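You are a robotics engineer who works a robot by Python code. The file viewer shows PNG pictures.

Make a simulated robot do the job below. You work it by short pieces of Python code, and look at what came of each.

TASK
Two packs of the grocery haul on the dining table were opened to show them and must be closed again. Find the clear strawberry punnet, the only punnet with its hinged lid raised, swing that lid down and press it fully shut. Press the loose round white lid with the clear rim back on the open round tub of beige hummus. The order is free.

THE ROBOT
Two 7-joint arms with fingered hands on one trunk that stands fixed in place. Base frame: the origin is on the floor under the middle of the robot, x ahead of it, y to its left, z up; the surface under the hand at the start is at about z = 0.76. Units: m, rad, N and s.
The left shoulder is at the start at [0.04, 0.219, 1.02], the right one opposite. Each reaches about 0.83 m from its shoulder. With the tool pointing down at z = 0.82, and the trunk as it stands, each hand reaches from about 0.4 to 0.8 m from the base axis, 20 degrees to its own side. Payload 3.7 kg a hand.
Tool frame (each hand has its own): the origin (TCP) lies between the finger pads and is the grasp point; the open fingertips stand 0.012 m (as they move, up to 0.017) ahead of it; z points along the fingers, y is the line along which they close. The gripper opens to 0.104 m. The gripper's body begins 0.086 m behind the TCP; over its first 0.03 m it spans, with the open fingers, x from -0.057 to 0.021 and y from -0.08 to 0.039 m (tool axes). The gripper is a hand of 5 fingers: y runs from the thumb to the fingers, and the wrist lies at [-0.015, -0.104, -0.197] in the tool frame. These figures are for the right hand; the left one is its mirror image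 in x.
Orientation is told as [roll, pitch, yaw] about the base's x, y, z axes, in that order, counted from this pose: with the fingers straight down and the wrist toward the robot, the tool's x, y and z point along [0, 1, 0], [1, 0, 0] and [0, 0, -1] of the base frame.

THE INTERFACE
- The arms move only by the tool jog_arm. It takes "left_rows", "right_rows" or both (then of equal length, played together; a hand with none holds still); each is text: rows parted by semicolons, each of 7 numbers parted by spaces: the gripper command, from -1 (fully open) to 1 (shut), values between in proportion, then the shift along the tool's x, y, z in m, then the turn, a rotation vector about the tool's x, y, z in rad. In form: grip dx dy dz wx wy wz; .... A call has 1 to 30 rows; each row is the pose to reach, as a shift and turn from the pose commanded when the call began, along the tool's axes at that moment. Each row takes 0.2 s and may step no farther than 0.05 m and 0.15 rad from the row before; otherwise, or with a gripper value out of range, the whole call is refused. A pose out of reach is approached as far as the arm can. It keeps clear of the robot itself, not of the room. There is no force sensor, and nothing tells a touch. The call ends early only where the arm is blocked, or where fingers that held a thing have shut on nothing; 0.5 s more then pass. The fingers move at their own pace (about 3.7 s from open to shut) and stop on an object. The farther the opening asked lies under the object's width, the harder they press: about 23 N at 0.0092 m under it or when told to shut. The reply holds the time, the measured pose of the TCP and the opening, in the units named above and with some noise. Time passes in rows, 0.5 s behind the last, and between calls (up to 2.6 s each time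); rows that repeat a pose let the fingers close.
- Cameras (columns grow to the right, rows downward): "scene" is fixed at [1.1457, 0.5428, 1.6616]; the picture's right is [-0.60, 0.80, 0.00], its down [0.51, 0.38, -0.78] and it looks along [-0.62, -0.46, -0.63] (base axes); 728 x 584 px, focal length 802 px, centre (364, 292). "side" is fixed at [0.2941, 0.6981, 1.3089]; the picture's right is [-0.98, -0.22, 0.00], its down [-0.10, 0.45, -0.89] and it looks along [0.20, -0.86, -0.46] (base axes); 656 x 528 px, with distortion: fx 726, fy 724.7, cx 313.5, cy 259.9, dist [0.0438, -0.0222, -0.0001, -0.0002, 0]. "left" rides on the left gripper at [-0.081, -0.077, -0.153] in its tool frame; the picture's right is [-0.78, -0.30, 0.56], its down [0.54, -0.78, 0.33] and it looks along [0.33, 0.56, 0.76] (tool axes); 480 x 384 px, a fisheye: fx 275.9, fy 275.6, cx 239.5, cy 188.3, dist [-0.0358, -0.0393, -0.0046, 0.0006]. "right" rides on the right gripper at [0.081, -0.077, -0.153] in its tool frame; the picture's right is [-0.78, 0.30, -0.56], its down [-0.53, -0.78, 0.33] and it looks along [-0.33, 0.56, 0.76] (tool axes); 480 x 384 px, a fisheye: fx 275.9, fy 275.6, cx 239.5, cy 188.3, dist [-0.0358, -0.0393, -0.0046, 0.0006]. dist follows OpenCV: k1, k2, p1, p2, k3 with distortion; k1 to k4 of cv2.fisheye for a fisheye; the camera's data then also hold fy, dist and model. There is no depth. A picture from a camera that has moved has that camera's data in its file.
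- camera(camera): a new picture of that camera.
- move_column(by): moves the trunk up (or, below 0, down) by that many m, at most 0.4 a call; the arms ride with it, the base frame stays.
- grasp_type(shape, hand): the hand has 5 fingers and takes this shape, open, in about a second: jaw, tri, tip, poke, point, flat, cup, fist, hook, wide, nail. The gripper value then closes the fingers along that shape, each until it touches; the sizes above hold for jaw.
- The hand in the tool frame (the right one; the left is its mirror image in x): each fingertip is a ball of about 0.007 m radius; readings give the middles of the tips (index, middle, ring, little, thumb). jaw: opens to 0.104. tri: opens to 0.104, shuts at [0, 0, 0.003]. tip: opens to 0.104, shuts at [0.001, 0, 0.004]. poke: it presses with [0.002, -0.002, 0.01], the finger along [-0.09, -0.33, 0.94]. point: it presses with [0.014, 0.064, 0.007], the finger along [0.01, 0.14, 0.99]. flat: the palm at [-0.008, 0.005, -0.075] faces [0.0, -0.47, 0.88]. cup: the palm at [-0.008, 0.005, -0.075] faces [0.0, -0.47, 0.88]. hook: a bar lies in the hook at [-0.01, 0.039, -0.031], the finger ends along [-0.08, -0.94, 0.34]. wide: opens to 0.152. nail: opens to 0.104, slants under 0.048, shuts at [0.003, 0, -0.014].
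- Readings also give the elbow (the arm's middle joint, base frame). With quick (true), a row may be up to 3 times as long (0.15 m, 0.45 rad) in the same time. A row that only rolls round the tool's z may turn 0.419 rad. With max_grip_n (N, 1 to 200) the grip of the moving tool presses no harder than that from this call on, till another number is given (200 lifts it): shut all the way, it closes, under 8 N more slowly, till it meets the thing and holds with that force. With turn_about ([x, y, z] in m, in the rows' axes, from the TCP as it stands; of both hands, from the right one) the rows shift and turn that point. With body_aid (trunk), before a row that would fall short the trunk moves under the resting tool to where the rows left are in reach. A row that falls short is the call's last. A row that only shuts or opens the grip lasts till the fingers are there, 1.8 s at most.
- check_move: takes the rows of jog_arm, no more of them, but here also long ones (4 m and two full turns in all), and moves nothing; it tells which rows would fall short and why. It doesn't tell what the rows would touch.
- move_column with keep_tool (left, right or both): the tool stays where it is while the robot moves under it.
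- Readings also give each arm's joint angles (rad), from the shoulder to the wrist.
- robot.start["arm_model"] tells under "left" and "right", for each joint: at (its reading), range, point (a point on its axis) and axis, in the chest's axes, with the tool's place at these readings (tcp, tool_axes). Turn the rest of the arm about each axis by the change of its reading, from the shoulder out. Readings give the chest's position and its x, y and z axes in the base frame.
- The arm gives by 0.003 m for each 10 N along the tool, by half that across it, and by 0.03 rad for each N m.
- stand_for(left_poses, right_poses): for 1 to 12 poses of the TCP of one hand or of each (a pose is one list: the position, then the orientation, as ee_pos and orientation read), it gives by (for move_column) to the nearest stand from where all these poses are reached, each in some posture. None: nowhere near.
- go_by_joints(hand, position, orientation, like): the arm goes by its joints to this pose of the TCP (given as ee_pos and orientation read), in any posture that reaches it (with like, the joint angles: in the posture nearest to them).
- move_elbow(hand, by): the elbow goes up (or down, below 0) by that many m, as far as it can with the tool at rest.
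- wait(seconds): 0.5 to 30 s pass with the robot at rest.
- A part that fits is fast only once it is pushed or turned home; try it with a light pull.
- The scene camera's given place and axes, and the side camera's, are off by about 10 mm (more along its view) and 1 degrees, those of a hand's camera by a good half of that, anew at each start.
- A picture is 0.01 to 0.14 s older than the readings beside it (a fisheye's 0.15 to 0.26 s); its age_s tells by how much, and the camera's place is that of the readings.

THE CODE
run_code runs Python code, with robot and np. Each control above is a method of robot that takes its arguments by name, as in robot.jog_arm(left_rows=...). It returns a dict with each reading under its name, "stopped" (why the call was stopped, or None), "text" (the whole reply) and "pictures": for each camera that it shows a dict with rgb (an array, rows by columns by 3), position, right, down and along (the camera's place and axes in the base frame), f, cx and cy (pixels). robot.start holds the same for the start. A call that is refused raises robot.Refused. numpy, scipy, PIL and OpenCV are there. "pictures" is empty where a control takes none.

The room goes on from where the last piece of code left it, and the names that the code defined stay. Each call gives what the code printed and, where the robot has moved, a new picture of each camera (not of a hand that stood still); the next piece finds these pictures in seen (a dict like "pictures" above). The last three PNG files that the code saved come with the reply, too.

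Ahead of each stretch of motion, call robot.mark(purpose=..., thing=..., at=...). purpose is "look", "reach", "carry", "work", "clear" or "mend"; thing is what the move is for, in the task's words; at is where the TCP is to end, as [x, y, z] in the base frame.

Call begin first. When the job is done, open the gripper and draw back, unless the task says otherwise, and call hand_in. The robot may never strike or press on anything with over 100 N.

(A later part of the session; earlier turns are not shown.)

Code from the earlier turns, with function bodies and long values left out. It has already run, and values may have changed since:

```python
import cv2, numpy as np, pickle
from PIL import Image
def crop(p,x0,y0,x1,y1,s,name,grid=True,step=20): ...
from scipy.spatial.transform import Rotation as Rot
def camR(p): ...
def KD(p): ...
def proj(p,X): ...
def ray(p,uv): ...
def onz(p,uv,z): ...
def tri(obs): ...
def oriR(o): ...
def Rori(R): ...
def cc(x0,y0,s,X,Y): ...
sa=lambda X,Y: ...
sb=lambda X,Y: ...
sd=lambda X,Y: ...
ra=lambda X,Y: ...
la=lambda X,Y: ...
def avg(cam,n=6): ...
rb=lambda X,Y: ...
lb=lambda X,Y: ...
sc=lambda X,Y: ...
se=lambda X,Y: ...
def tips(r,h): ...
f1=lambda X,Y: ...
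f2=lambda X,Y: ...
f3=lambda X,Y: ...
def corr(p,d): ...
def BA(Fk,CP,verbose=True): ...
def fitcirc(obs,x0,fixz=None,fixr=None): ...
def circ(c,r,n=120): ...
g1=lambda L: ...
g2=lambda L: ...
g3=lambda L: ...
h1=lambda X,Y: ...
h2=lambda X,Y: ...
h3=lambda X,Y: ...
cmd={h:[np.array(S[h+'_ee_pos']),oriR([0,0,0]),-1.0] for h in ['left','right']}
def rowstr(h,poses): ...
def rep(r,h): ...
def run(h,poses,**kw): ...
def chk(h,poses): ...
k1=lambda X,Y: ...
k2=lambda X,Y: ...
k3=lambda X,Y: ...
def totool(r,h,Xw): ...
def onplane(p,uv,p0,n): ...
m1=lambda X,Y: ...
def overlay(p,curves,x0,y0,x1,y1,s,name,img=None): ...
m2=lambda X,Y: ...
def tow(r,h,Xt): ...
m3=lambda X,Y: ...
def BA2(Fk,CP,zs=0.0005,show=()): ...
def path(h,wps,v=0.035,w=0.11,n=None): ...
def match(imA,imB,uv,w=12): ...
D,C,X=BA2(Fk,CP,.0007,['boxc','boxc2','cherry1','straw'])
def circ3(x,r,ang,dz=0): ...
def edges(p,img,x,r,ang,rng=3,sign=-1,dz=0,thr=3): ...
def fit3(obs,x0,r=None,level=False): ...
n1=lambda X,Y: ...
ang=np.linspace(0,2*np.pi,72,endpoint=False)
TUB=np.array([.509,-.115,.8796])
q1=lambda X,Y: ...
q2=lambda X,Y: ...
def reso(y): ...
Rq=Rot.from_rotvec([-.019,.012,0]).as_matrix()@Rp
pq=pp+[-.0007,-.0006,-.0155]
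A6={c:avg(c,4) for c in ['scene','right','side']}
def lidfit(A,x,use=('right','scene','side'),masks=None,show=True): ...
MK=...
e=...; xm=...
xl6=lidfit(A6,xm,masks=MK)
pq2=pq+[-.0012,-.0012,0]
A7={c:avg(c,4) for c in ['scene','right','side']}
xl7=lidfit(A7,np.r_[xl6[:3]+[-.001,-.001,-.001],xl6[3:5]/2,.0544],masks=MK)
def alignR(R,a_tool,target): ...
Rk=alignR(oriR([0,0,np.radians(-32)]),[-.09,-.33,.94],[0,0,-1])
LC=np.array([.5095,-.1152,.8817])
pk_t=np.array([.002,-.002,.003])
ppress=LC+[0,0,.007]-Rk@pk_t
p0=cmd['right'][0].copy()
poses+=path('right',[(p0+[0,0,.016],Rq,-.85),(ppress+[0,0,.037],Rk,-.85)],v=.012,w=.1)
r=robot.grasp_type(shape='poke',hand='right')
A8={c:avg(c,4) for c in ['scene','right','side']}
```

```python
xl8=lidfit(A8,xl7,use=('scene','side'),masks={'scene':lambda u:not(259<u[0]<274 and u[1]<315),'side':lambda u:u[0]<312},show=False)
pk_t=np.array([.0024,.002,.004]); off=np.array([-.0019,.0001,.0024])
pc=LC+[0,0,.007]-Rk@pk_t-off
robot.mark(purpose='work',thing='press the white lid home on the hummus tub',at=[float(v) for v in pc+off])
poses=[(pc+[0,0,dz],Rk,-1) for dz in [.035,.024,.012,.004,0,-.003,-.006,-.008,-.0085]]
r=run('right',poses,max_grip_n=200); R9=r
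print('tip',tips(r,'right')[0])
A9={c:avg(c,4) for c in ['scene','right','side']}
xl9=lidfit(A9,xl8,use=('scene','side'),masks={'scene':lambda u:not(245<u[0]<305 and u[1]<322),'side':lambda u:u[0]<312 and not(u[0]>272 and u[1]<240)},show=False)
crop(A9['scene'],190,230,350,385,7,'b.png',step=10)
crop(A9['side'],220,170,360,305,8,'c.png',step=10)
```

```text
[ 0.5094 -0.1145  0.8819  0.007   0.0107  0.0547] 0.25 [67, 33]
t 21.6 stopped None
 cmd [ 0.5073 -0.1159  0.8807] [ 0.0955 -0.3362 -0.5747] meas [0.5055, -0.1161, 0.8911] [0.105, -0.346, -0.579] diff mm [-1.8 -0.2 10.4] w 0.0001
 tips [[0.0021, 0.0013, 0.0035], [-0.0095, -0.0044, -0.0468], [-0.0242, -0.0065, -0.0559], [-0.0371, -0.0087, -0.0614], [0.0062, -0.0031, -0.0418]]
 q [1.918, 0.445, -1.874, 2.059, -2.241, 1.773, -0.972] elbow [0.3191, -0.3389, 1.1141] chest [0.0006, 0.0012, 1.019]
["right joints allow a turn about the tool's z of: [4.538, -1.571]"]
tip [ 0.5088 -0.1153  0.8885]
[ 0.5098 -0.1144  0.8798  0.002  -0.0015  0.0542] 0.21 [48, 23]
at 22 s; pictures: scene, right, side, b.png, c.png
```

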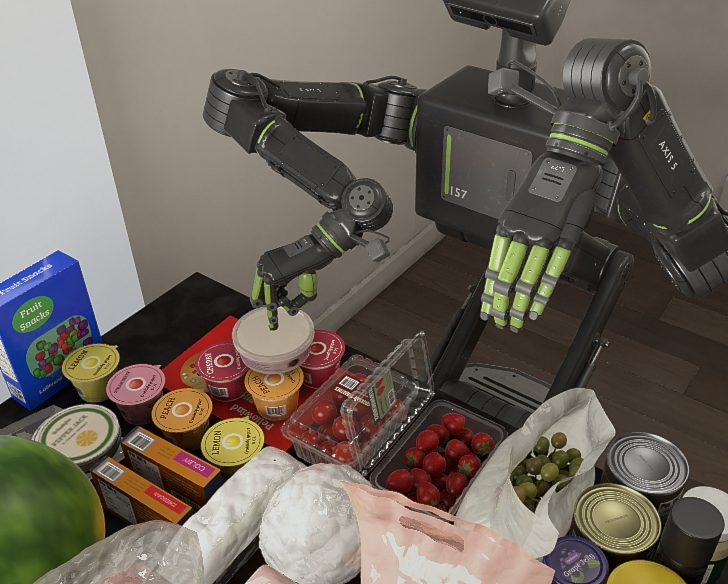

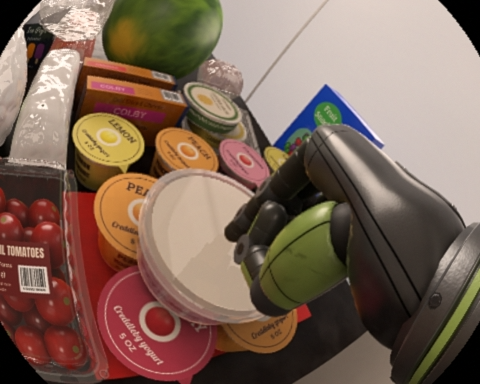

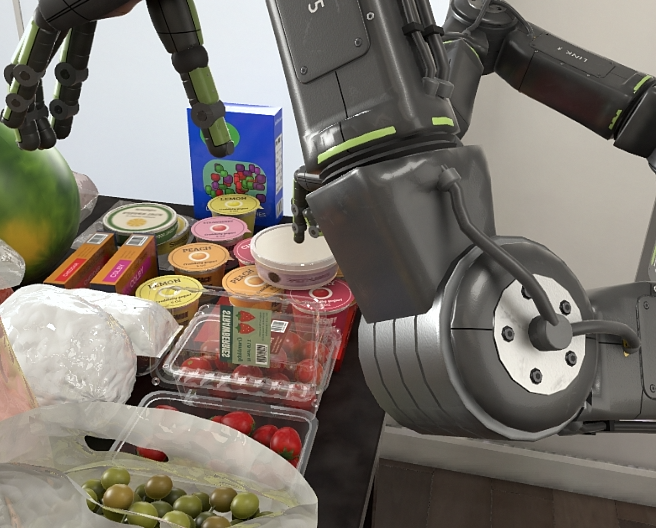

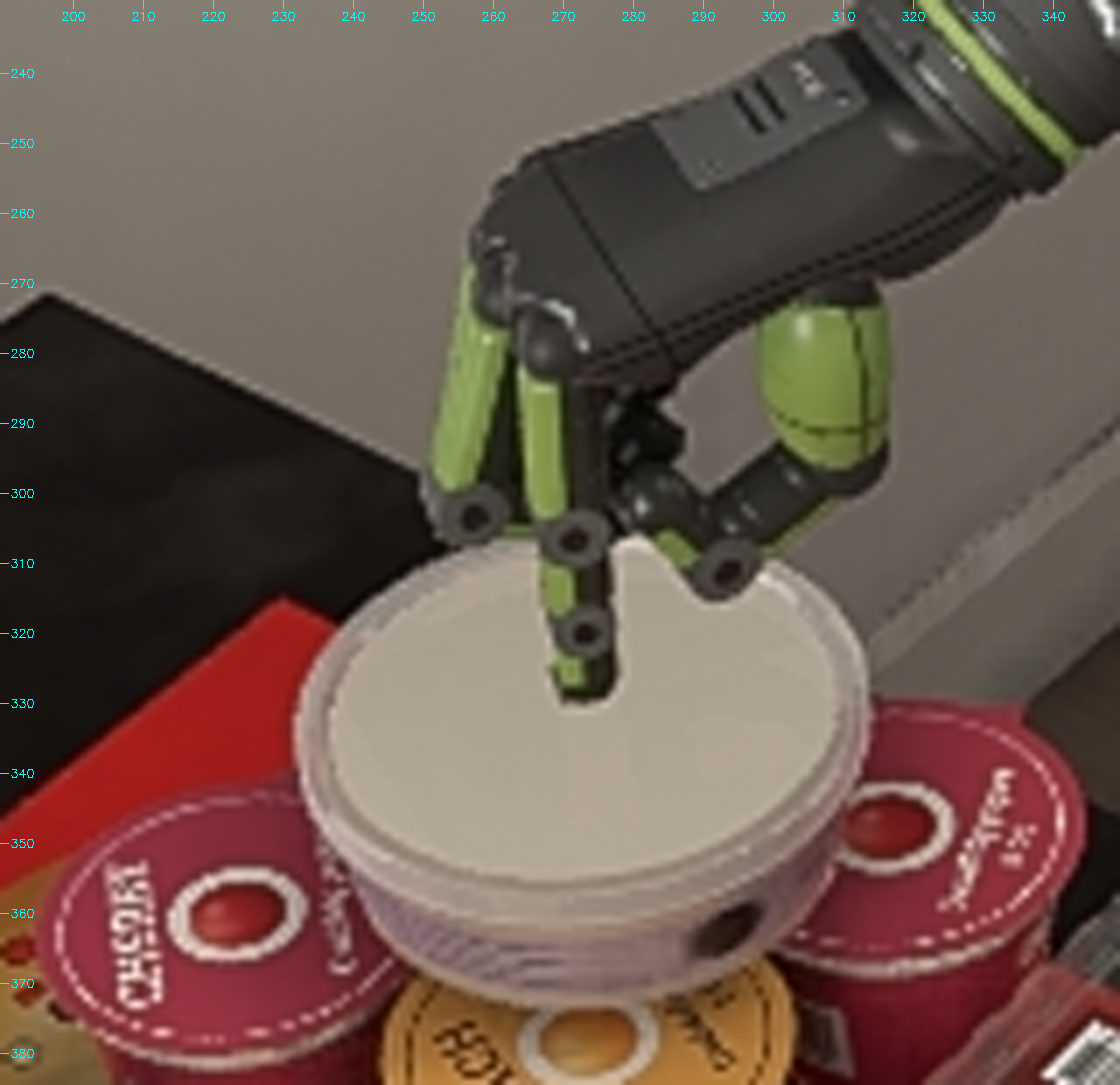

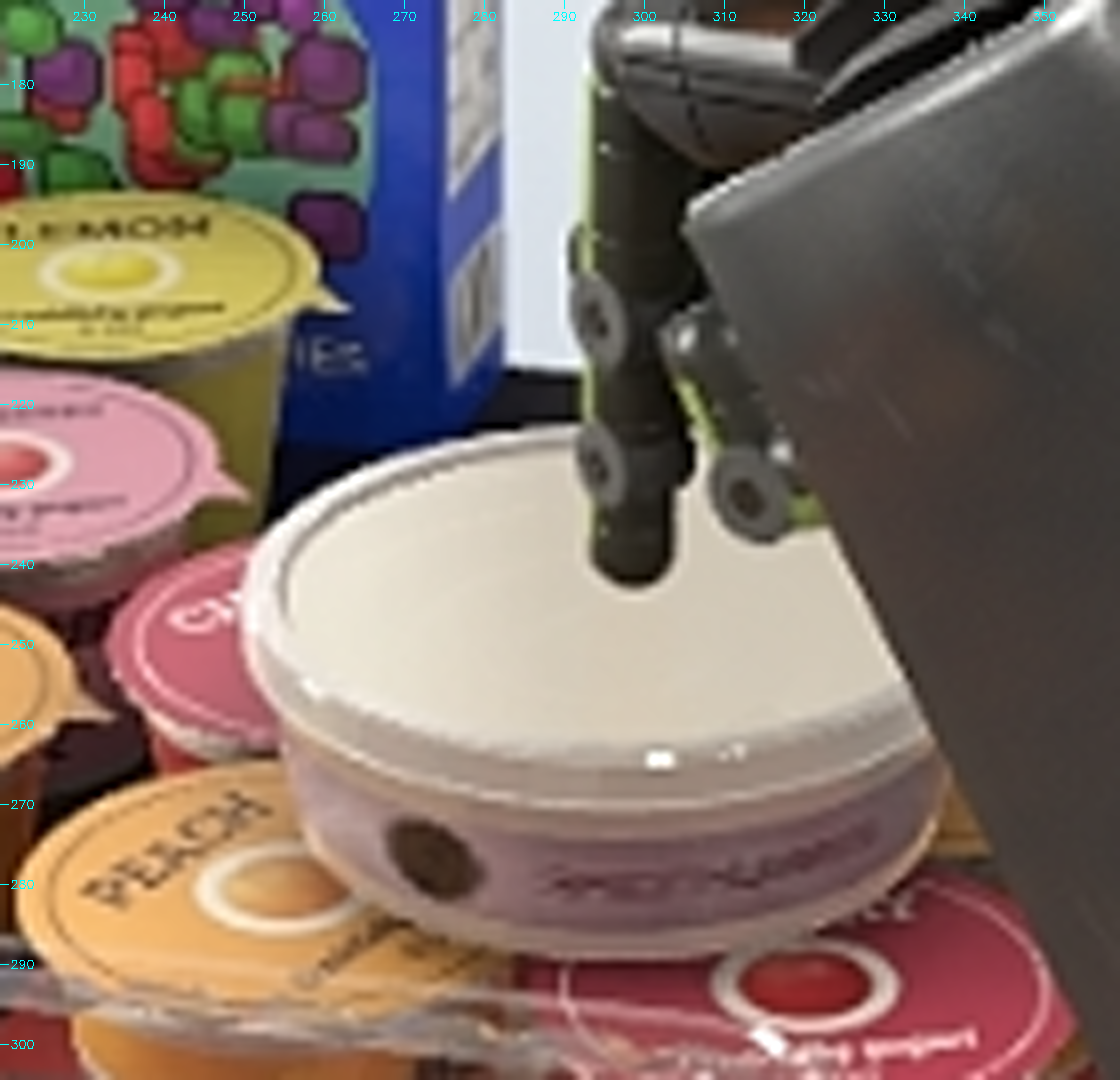

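```python
Rc=oriR([0,0,np.radians(-32)])@Rot.from_rotvec([-0.012,0,0]).as_matrix()
pchk=np.array([.5096,-.1147,0])+.003*Rc[:,0]+[.001,-.0003,0]; pchk[2]=.915
robot.mark(purpose='clear',thing='white lid on the hummus tub',at=[float(v) for v in pchk])
r=run('right',path('right',[(pc+[0,0,.006],Rk,-1),(pchk,Rc,-1)],v=.012,w=.1)); R10=r
A10={c:avg(c,4) for c in ['scene','right','side']}
xl10=lidfit(A10,xl9,use=('scene','side'),masks={'scene':lambda u:not(255<u[0]<285 and u[1]<318),'side':lambda u:u[0]<312 and not(286<u[0]<306 and u[1]<240)},show=False)
a=np.hstack([crop(A[ 'side']['rgb'],240,210,340,300,5,'t.png',grid=False) for A in (A8,A9,A10)]); b=np.hstack([crop(A['scene']['rgb'],222,290,322,380,5,'t.png',grid=False) for A in (A8,A9,A10)])
import os; os.remove('t.png'); Image.fromarray(np.vstack([a,b])).save('a.png')
```

```text
t 23.5 stopped None
 cmd [ 0.5122 -0.1125  0.915 ] [ 0.     -0.012  -0.5585] meas [0.5119, -0.1118, 0.9154] [0.002, -0.008, -0.561] diff mm [-0.3  0.7  0.4] w 0.0001
 tips [[0.0023, -0.0002, 0.0036], [-0.0095, -0.0044, -0.0468], [-0.0242, -0.0065, -0.0559], [-0.0371, -0.0087, -0.0614], [0.0062, -0.0031, -0.0418]]
 q [1.944, 0.469, -1.724, 1.799, -1.874, 1.696, -1.311] elbow [0.3126, -0.3418, 1.1246] chest [0.0025, 0.0006, 1.0189]
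["right joints allow a turn about the tool's z of: [1.92, -1.396]"]
[ 0.5093 -0.1141  0.8809  0.0024  0.0165  0.0546] 0.31 [62, 29]
at 23 s; pictures: scene, right, side, a.png
```

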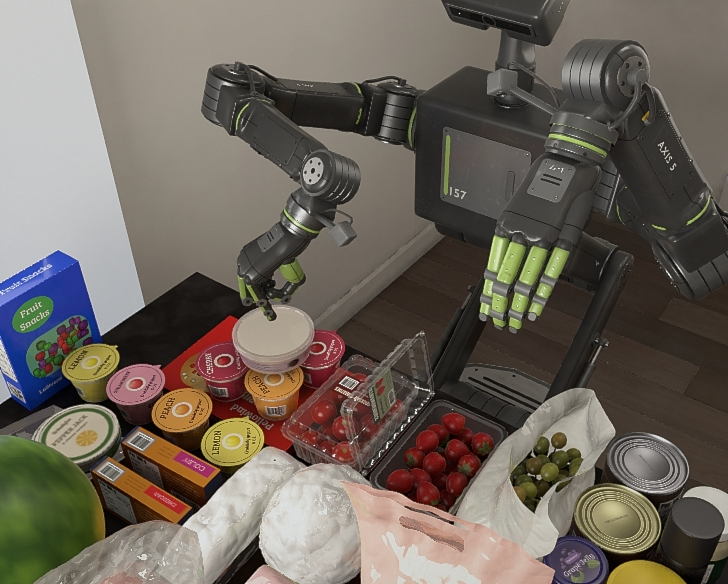

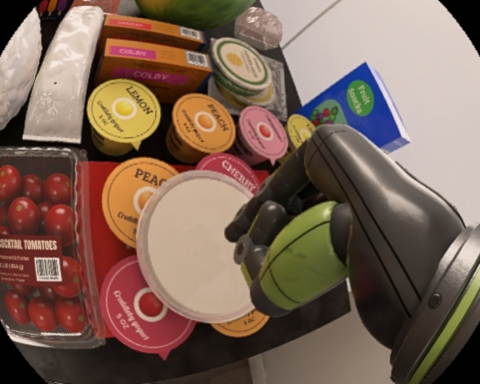

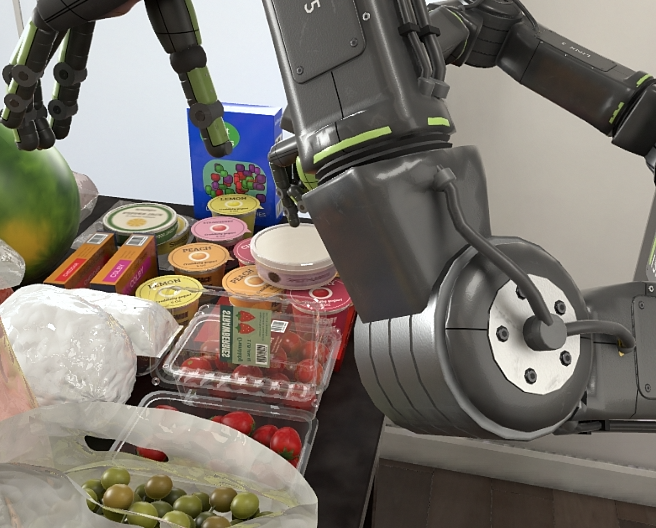

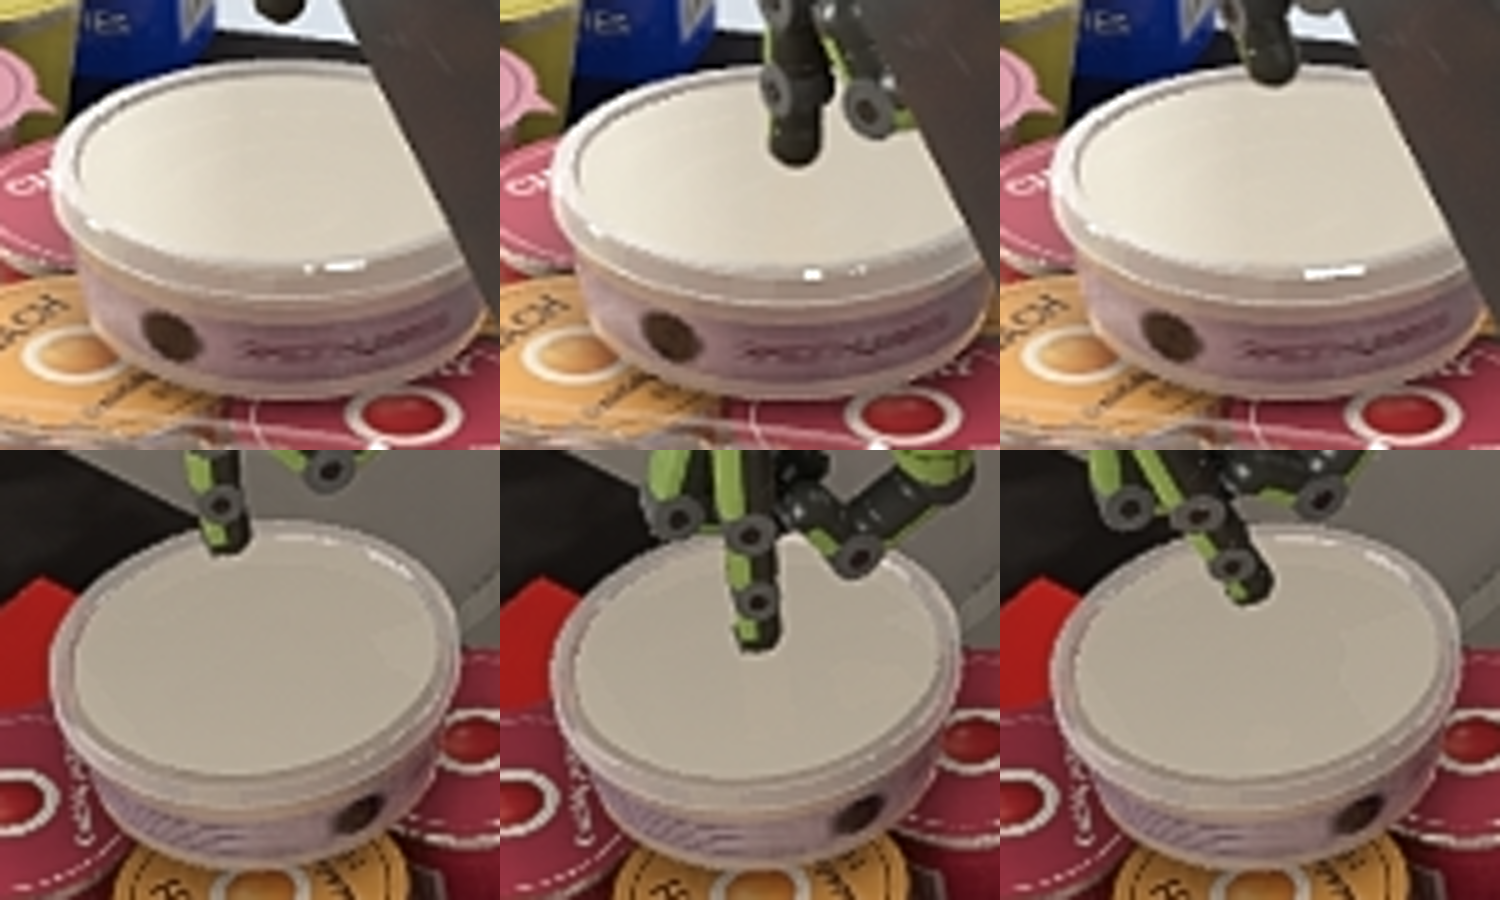

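```python
for nm,uv in [('front',(290,268.5)),('back',(275,225)),('left',(256,256)),('tub',(274,277))]:
    print(nm,[np.round(np.array(match(A8['side']['rgb'],A['side']['rgb'],uv,4))-uv,2) for A in (A9,A10)])
pgr=pchk.copy(); pgr[2]=.8785
robot.mark(purpose='work',thing='check the white lid on the hummus tub with a light pull',at=[float(v) for v in pgr])
r=robot.grasp_type(shape='wide',hand='right'); cmd['right'][2]=-1
poses=path('right',[(pgr,Rc,-.82)],v=.012)+[(pgr,Rc,-.52)]
r=run('right',poses,max_grip_n=4); R11=r
A11={c:avg(c,4) for c in ['scene','right','side']}
print(tips(r,'right'))
crop(A11['right'],100,100,380,384,4,'a.png',step=20)
crop(A11['scene'],210,275,340,385,8,'b.png',step=10)
```

```text
front [array([-2.63,  0.65]), array([-1.37,  0.75])]
back [array([0.48, 1.03]), array([0.01, 0.91])]
left [array([0.04, 1.03]), array([-0.15,  0.79])]
tub [array([-0.11,  0.07]), array([-0.08, -0.03])]
t 27.1 stopped None
 cmd [ 0.5122 -0.1125  0.8785] [ 0.     -0.012  -0.5585] meas [0.5124, -0.1127, 0.8817] [0.003, -0.014, -0.56] diff mm [ 0.2 -0.2  3.2] w 0.1165
 tips [[0.0056, 0.0643, -0.0005], [-0.011, 0.0637, 0.0017], [-0.0273, 0.0595, -0.0005], [-0.043, 0.055, -0.0185], [0.0004, -0.0682, -0.0032]]
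 q [1.887, 0.475, -1.765, 1.831, -1.941, 1.66, -1.258] elbow [0.3185, -0.3465, 1.1066] chest [0.0025, 0.0004, 1.0189]
["right joints allow a turn about the tool's z of: [4.712, -1.396]"]
[[ 0.5698 -0.1421  0.8831]
 [ 0.5605 -0.1559  0.8809]
 [ 0.5483 -0.1674  0.883 ]
 [ 0.5359 -0.1783  0.9008]
 [ 0.4548 -0.0761  0.8839]]
at 27 s; pictures: scene, right, side, a.png, b.png
```

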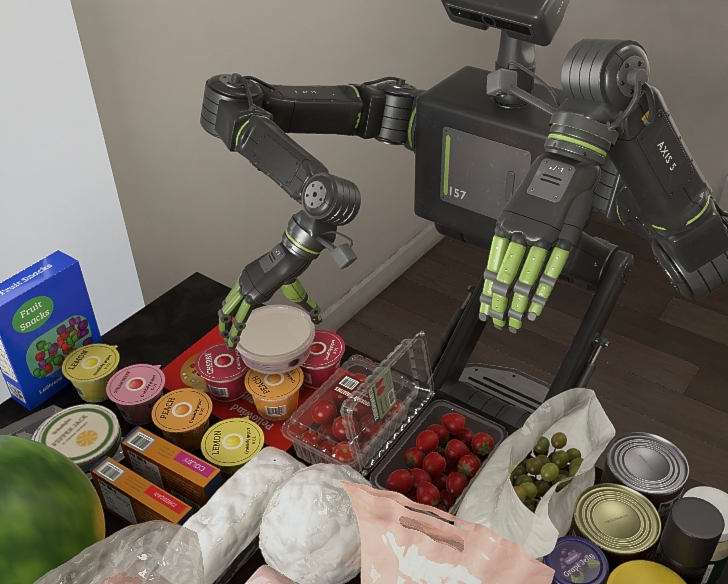

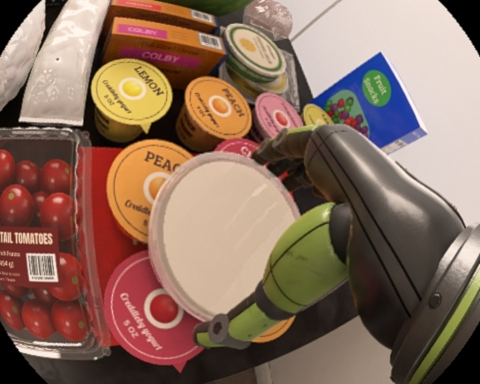

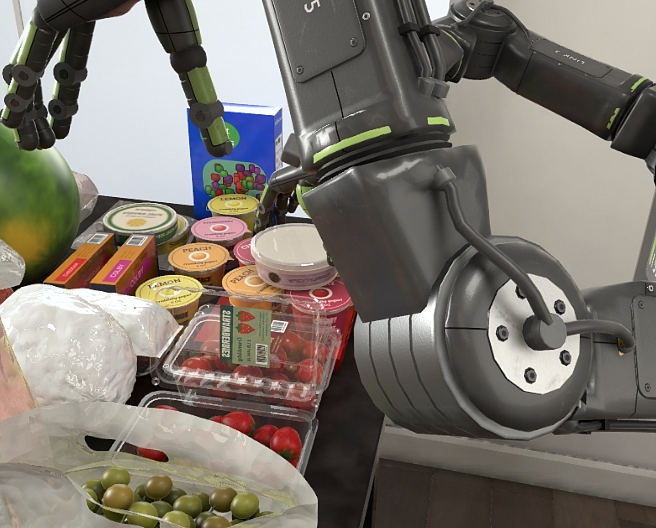

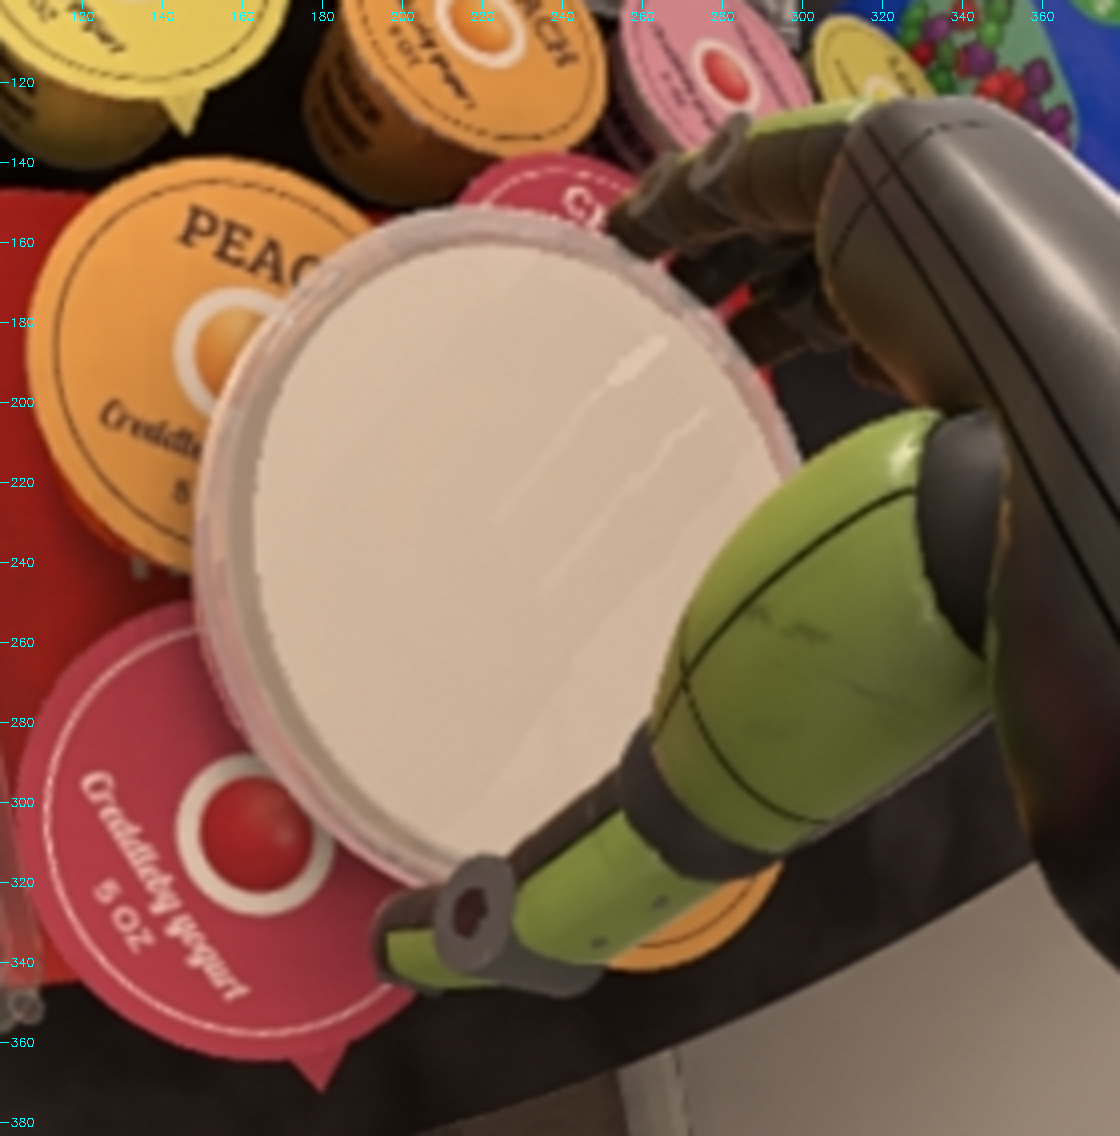

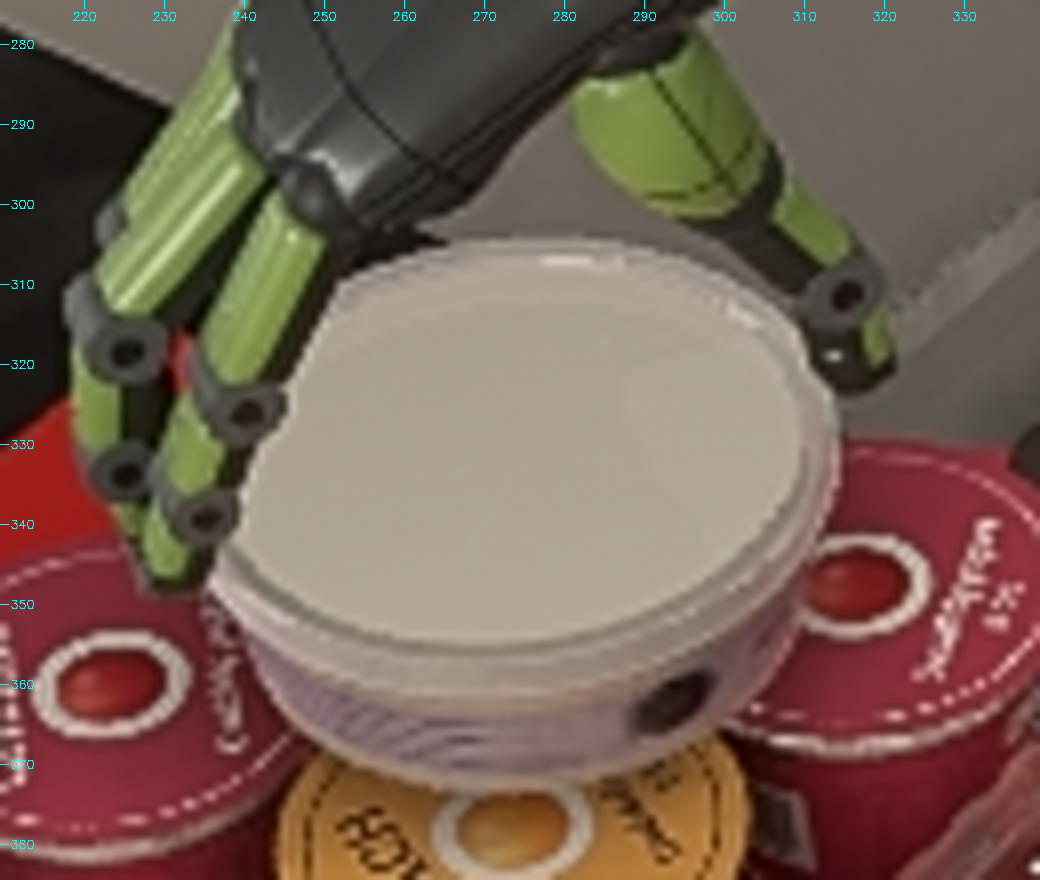

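```python
r=run('right',[(pgr+[0,0,dz],Rc,-.52) for dz in (.002,.005,.0075,.008)]); R12=r
A12={c:avg(c,4) for c in ['scene','right','side']}
for nm,uv in [('front',(290,269)),('back',(275,226)),('left',(256,257)),('tub',(274,277))]:
    print(nm,[np.round(np.array(match(A10['side']['rgb'],A['side']['rgb'],uv,5))-uv,2) for A in (A11,A12)])
def strip(As,specs,name):
    rows=[np.hstack([cv2.resize(A[c]['rgb'][y0:y1,x0:x1],None,fx=s,fy=s,interpolation=cv2.INTER_CUBIC) for A in As]) for c,x0,y0,x1,y1,s in specs]
    Image.fromarray(np.vstack(rows)).save(name)
strip([A10,A11,A12],[('side',240,210,340,300,5),('scene',222,290,322,380,5)],'a.png')
```

```text
t 28.3 stopped None
 cmd [ 0.5122 -0.1125  0.8865] [ 0.     -0.012  -0.5585] meas [0.5106, -0.1125, 0.8889] [0.0, -0.011, -0.562] diff mm [-1.6 -0.   2.4] w 0.1151
 tips [[0.0066, 0.0611, 0.0023], [-0.011, 0.0614, 0.0023], [-0.0273, 0.0576, 0.0008], [-0.043, 0.055, -0.0185], [0.0004, -0.0682, -0.0032]]
 q [1.897, 0.475, -1.756, 1.824, -1.925, 1.669, -1.271] elbow [0.3163, -0.3466, 1.1065] chest [0.0026, 0.0005, 1.0189]
["right joints allow a turn about the tool's z of: [4.712, -1.396]"]
front [array([-1.36,  0.03]), array([-1.46,  0.92])]
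back [array([-1.9 ,  0.95]), array([1.52, 1.11])]
left [array([ 0.13, -0.07]), array([0.88, 0.48])]
tub [array([0.07, 0.18]), array([1.06, 1.12])]
at 28 s; pictures: scene, right, side, a.png
```

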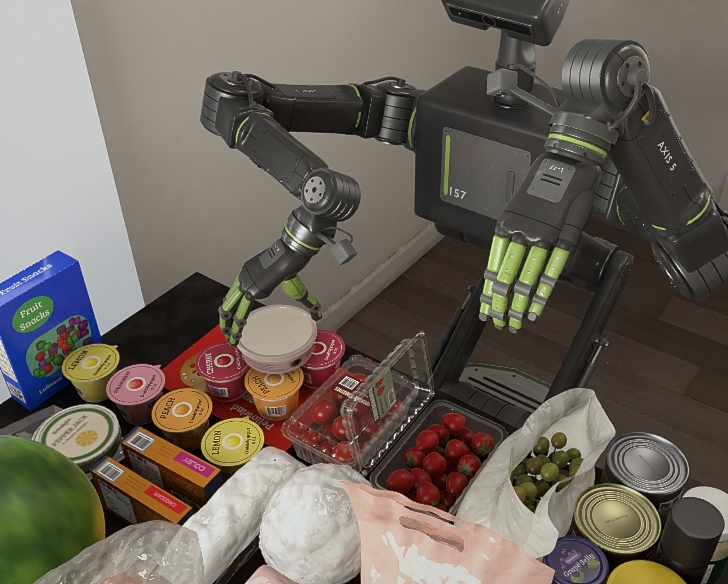

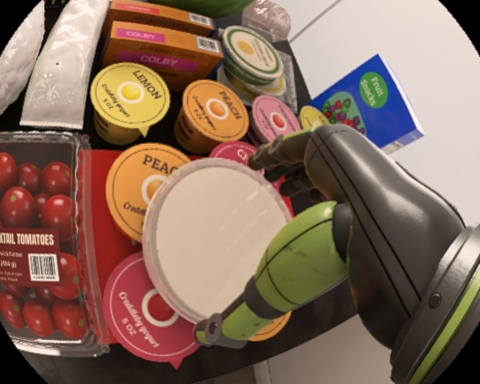

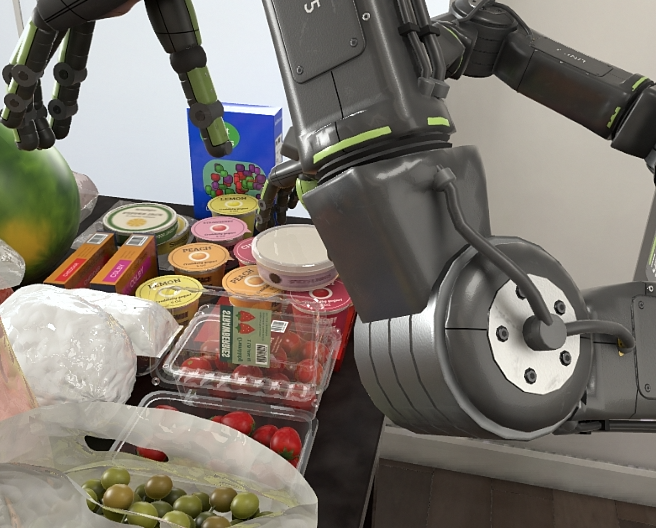

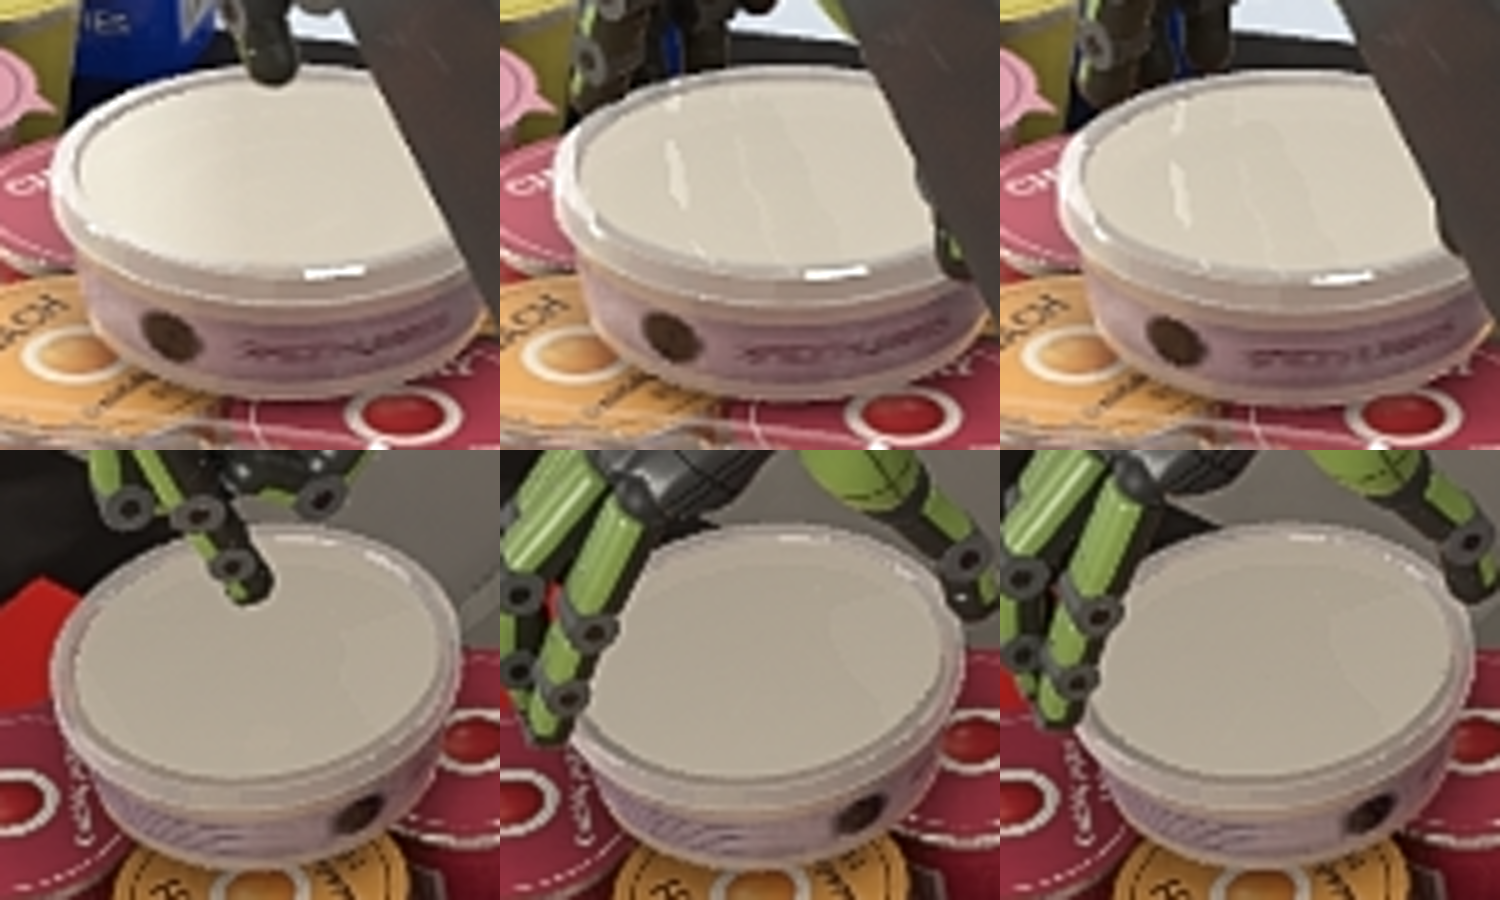

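```python
xl12=lidfit(A12,np.r_[.5075,-.112,.8808,0,0,.0546],masks=MK,show=False)
pg3=np.r_[xl12[:2],0]+.003*Rc[:,0]+.001*Rc[:,1]+[.001,0,0]; pg3[2]=.8745
robot.mark(purpose='work',thing='check the white lid on the hummus tub with a light pull',at=[float(v) for v in pg3])
p0=cmd['right'][0].copy(); cmd['right'][2]=-.8
poses=[(p0,Rc,-.8)]+path('right',[(pg3,Rc,-.8)],v=.006)+[(pg3,Rc,-.52)]
r=run('right',poses,max_grip_n=7); print(tips(r,'right'))
A13={c:avg(c,3) for c in ['scene','side']}
r=run('right',[(pg3+[0,0,dz],Rc,-.52) for dz in (.0015,.004,.0065,.007)]); print(tips(r,'right'))
A14={c:avg(c,3) for c in ['scene','side']}
for nm,uv in [('front',(290,270)),('back',(280,226)),('left',(257,257)),('tub',(275,278))]:
    print(nm,[np.round(np.array(match(A12['side']['rgb'],A['side']['rgb'],uv,7))-uv,2) for A in (A13,A14)])
strip([A12,A13,A14],[('side',240,210,340,300,5),('scene',222,290,322,380,5)],'a.png')
```

```text
[ 0.5062 -0.112   0.8806  0.0071  0.0166  0.0548] 0.4 [45, 55, 42]
t 31.4 stopped None
 cmd [ 0.5097 -0.1099  0.8745] [ 0.     -0.012  -0.5585] meas [0.5097, -0.1098, 0.8777] [0.002, -0.015, -0.559] diff mm [0.  0.1 3.2] w 0.119
 tips [[0.0056, 0.0648, -0.0019], [-0.0112, 0.0649, 0.0004], [-0.0289, 0.0611, -0.0011], [-0.0416, 0.0536, -0.0179], [0.0004, -0.0679, -0.0036]]
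 q [1.88, 0.468, -1.766, 1.838, -1.946, 1.662, -1.243] elbow [0.3183, -0.3427, 1.1028] chest [0.0022, 0.0005, 1.0189]
["right joints allow a turn about the tool's z of: [4.712, -1.396]"]
[[ 0.5676 -0.1394  0.8806]
 [ 0.5588 -0.1537  0.8783]
 [ 0.5462 -0.1667  0.8797]
 [ 0.5328 -0.1734  0.8963]
 [ 0.4523 -0.0734  0.8803]]
t 32.5 stopped None
 cmd [ 0.5097 -0.1099  0.8815] [ 0.     -0.012  -0.5585] meas [0.5074, -0.1093, 0.8822] [0.002, -0.012, -0.561] diff mm [-2.3  0.6  0.7] w 0.1191
 tips [[0.0056, 0.0648, -0.0019], [-0.0112, 0.0649, 0.0004], [-0.0289, 0.0611, -0.0011], [-0.0416, 0.0536, -0.0179], [0.0015, -0.067, -0.0031]]
 q [1.888, 0.469, -1.759, 1.84, -1.932, 1.67, -1.248] elbow [0.319, -0.3437, 1.1057] chest [0.0027, 0.0005, 1.0189]
["right joints allow a turn about the tool's z of: [4.712, -1.396]"]
[[ 0.5652 -0.139   0.8849]
 [ 0.5564 -0.1533  0.8826]
 [ 0.5437 -0.1663  0.884 ]
 [ 0.5304 -0.173   0.9007]
 [ 0.4514 -0.0724  0.8845]]
front [array([-0.21, -0.07]), array([ 0.26, -2.5 ])]
back [array([ 4.25, -0.61]), array([ 0.46, -2.02])]
left [array([-0.05,  0.05]), array([ 0.25, -3.07])]
tub [array([-0.03,  0.03]), array([ 0.64, -2.33])]
at 33 s; pictures: scene, right, side, a.png
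```

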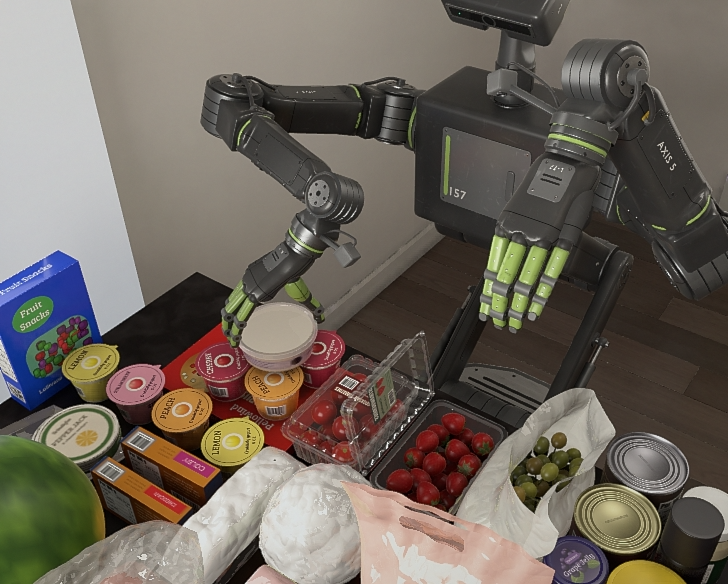

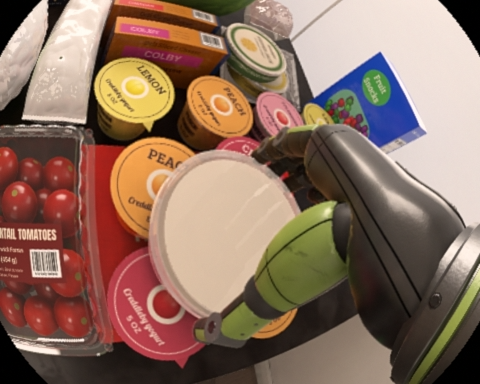

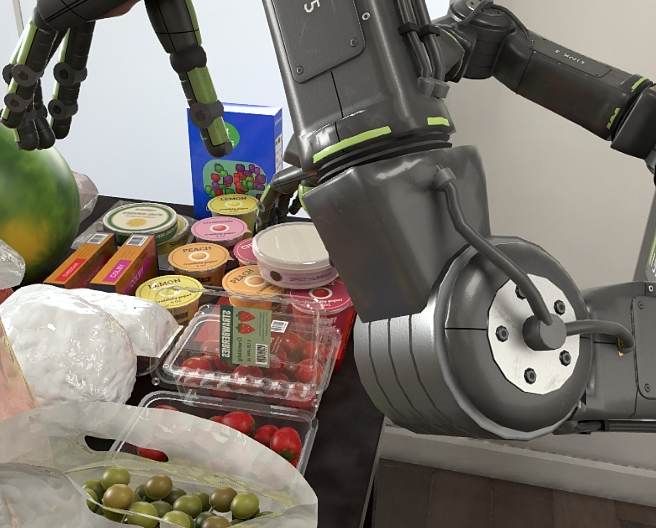

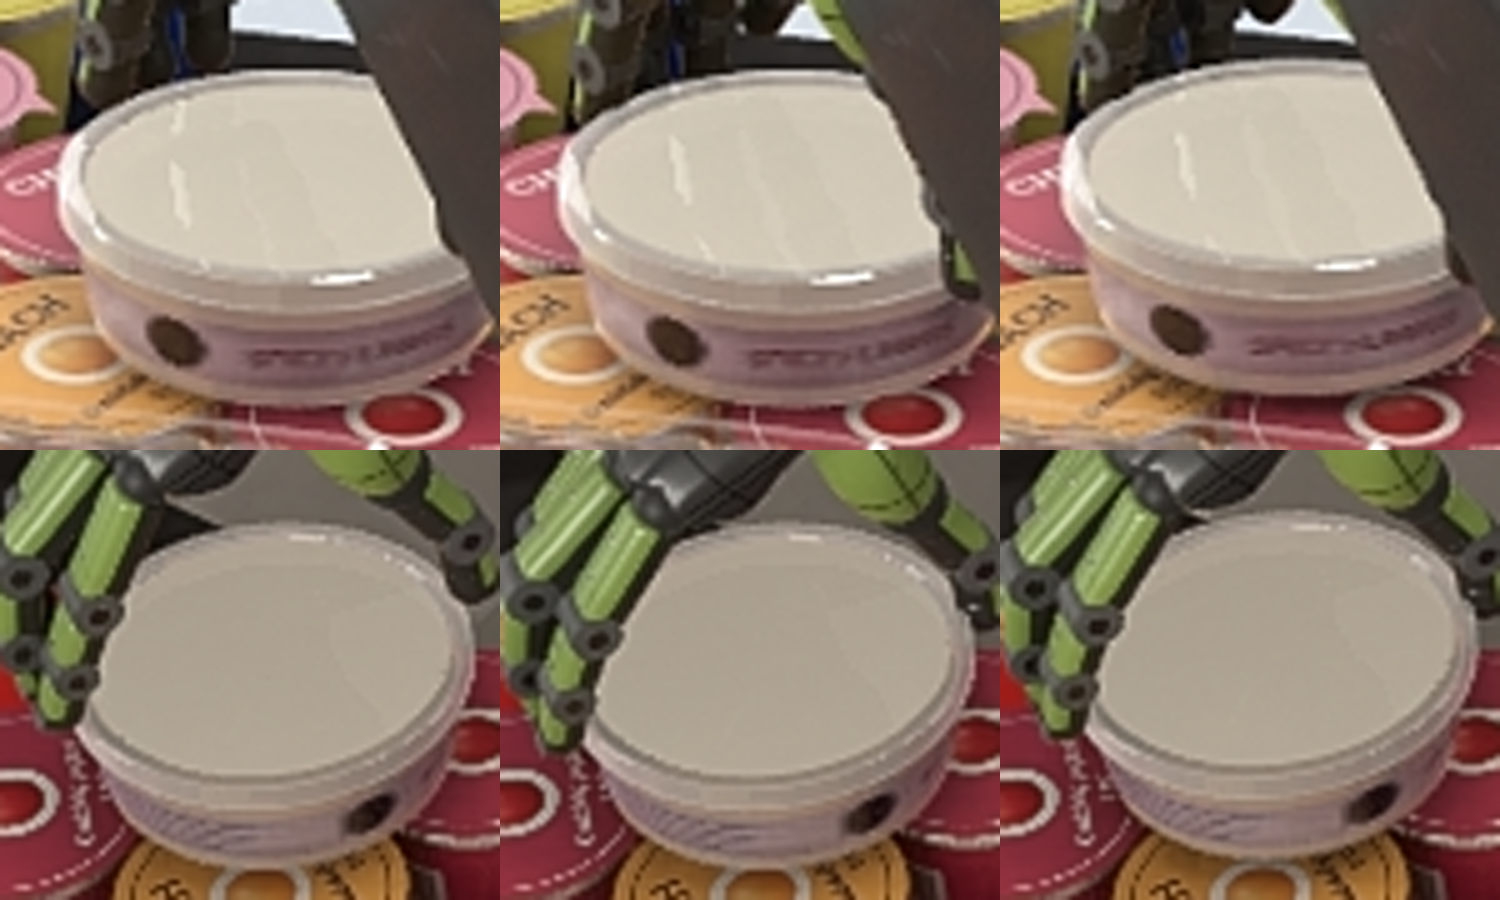

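```python
pd=pg3+[.003,-.0025,.0012]
robot.mark(purpose='clear',thing='closed hummus tub',at=[float(pd[0]),float(pd[1]),0.918])
poses=[(pd+[-.001,.001,.0045],Rc,-.52),(pd+[0,0,.002],Rc,-.52),(pd,Rc,-.52),(pd,Rc,-.85)]
poses+=[(pd+[0,0,dz],Rc,-.85) for dz in (.006,.02,.034,.041)]
r=run('right',poses)
HC=np.array([.517,.126,.812]); yawp=.035
eu=np.array([-np.sin(yawp),np.cos(yawp),0]); ez=np.array([0,0,1.]); ex=np.array([np.cos(yawp),np.sin(yawp),0])
def lidpt(th,s,n,a=0): 
    th=np.radians(th); return HC+a*ex+eu*(s*np.cos(th)-n*np.sin(th))+ez*(s*np.sin(th)+n*np.cos(th))
for yw in (15,30,45):
    Rs_=alignR(oriR([0,0,np.radians(yw)]),[-.09,-.33,.94],[0,0,-1]); print(yw)
    chk('right',[(np.array([.517,.05,.9])-Rs_@pk_t,Rs_,-1)]+[(lidpt(t,.09,.032)-Rs_@pk_t,Rs_,-1) for t in (100,70,35,0,-6)])
A15={c:avg(c,3) for c in ['scene','side','left']}
xl15=lidfit(A15,np.r_[.5085,-.114,.8808,0,0,.0546],use=('scene','side'),masks={'scene':lambda u:not(u[0]<245 and u[1]<335),'side':lambda u:u[0]<310},show=False)
def lidwire(th):
    L=[]
    for (a,s0,s1,n) in [(.096,0,.124,0),(.08,.015,.108,.025)]:
        c=[lidpt(th,s0,n,-a),lidpt(th,s0,n,a),lidpt(th,s1,n,a),lidpt(th,s1,n,-a),lidpt(th,s0,n,-a)]
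        L.append(np.vstack([np.linspace(p,q,25) for p,q in zip(c,c[1:])]))
    return L
overlay(C['scene'],lidwire(100.7)+lidwire(0),330,320,530,540,5,'a.png',img=A15['scene']['rgb'])
overlay(corr(A15['left'],D['left']),lidwire(100.7)+lidwire(0),330,150,480,325,6,'b.png')
```

```text
t 35.3 stopped None
 cmd [ 0.5127 -0.1124  0.9167] [ 0.     -0.012  -0.5585] meas [0.5121, -0.1124, 0.9182] [0.002, -0.012, -0.561] diff mm [-0.6  0.   1.5] w 0.1413
 tips [[0.0057, 0.0768, -0.0091], [-0.011, 0.0785, -0.0078], [-0.028, 0.078, -0.0118], [-0.0445, 0.0726, -0.0329], [-0.0001, -0.0779, -0.0097]]
 q [1.943, 0.473, -1.719, 1.798, -1.878, 1.702, -1.316] elbow [0.3147, -0.3454, 1.1243] chest [0.0024, 0.0006, 1.0189]
["right joints allow a turn about the tool's z of: [1.92, -1.396]"]
15
every row is in reach
right fingertips at the last pose, as now bent (base frame): [[0.577, 0.238, 0.873], [0.583, 0.222, 0.871], [0.586, 0.205, 0.873], [0.58, 0.185, 0.89], [0.436, 0.196, 0.822]]
30
every row is in reach
right fingertips at the last pose, as now bent (base frame): [[0.57, 0.254, 0.873], [0.579, 0.24, 0.871], [0.587, 0.224, 0.873], [0.586, 0.203, 0.89], [0.445, 0.177, 0.822]]
45
every row is in reach
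right fingertips at the last pose, as now bent (base frame): [[0.559, 0.267, 0.873], [0.572, 0.256, 0.871], [0.583, 0.243, 0.873], [0.588, 0.223, 0.89], [0.458, 0.161, 0.822]]
[ 0.5093 -0.1132  0.8809  0.0056  0.0184  0.0549] 0.22 [62, 41]
at 35 s; pictures: scene, right, side, a.png, b.png
```

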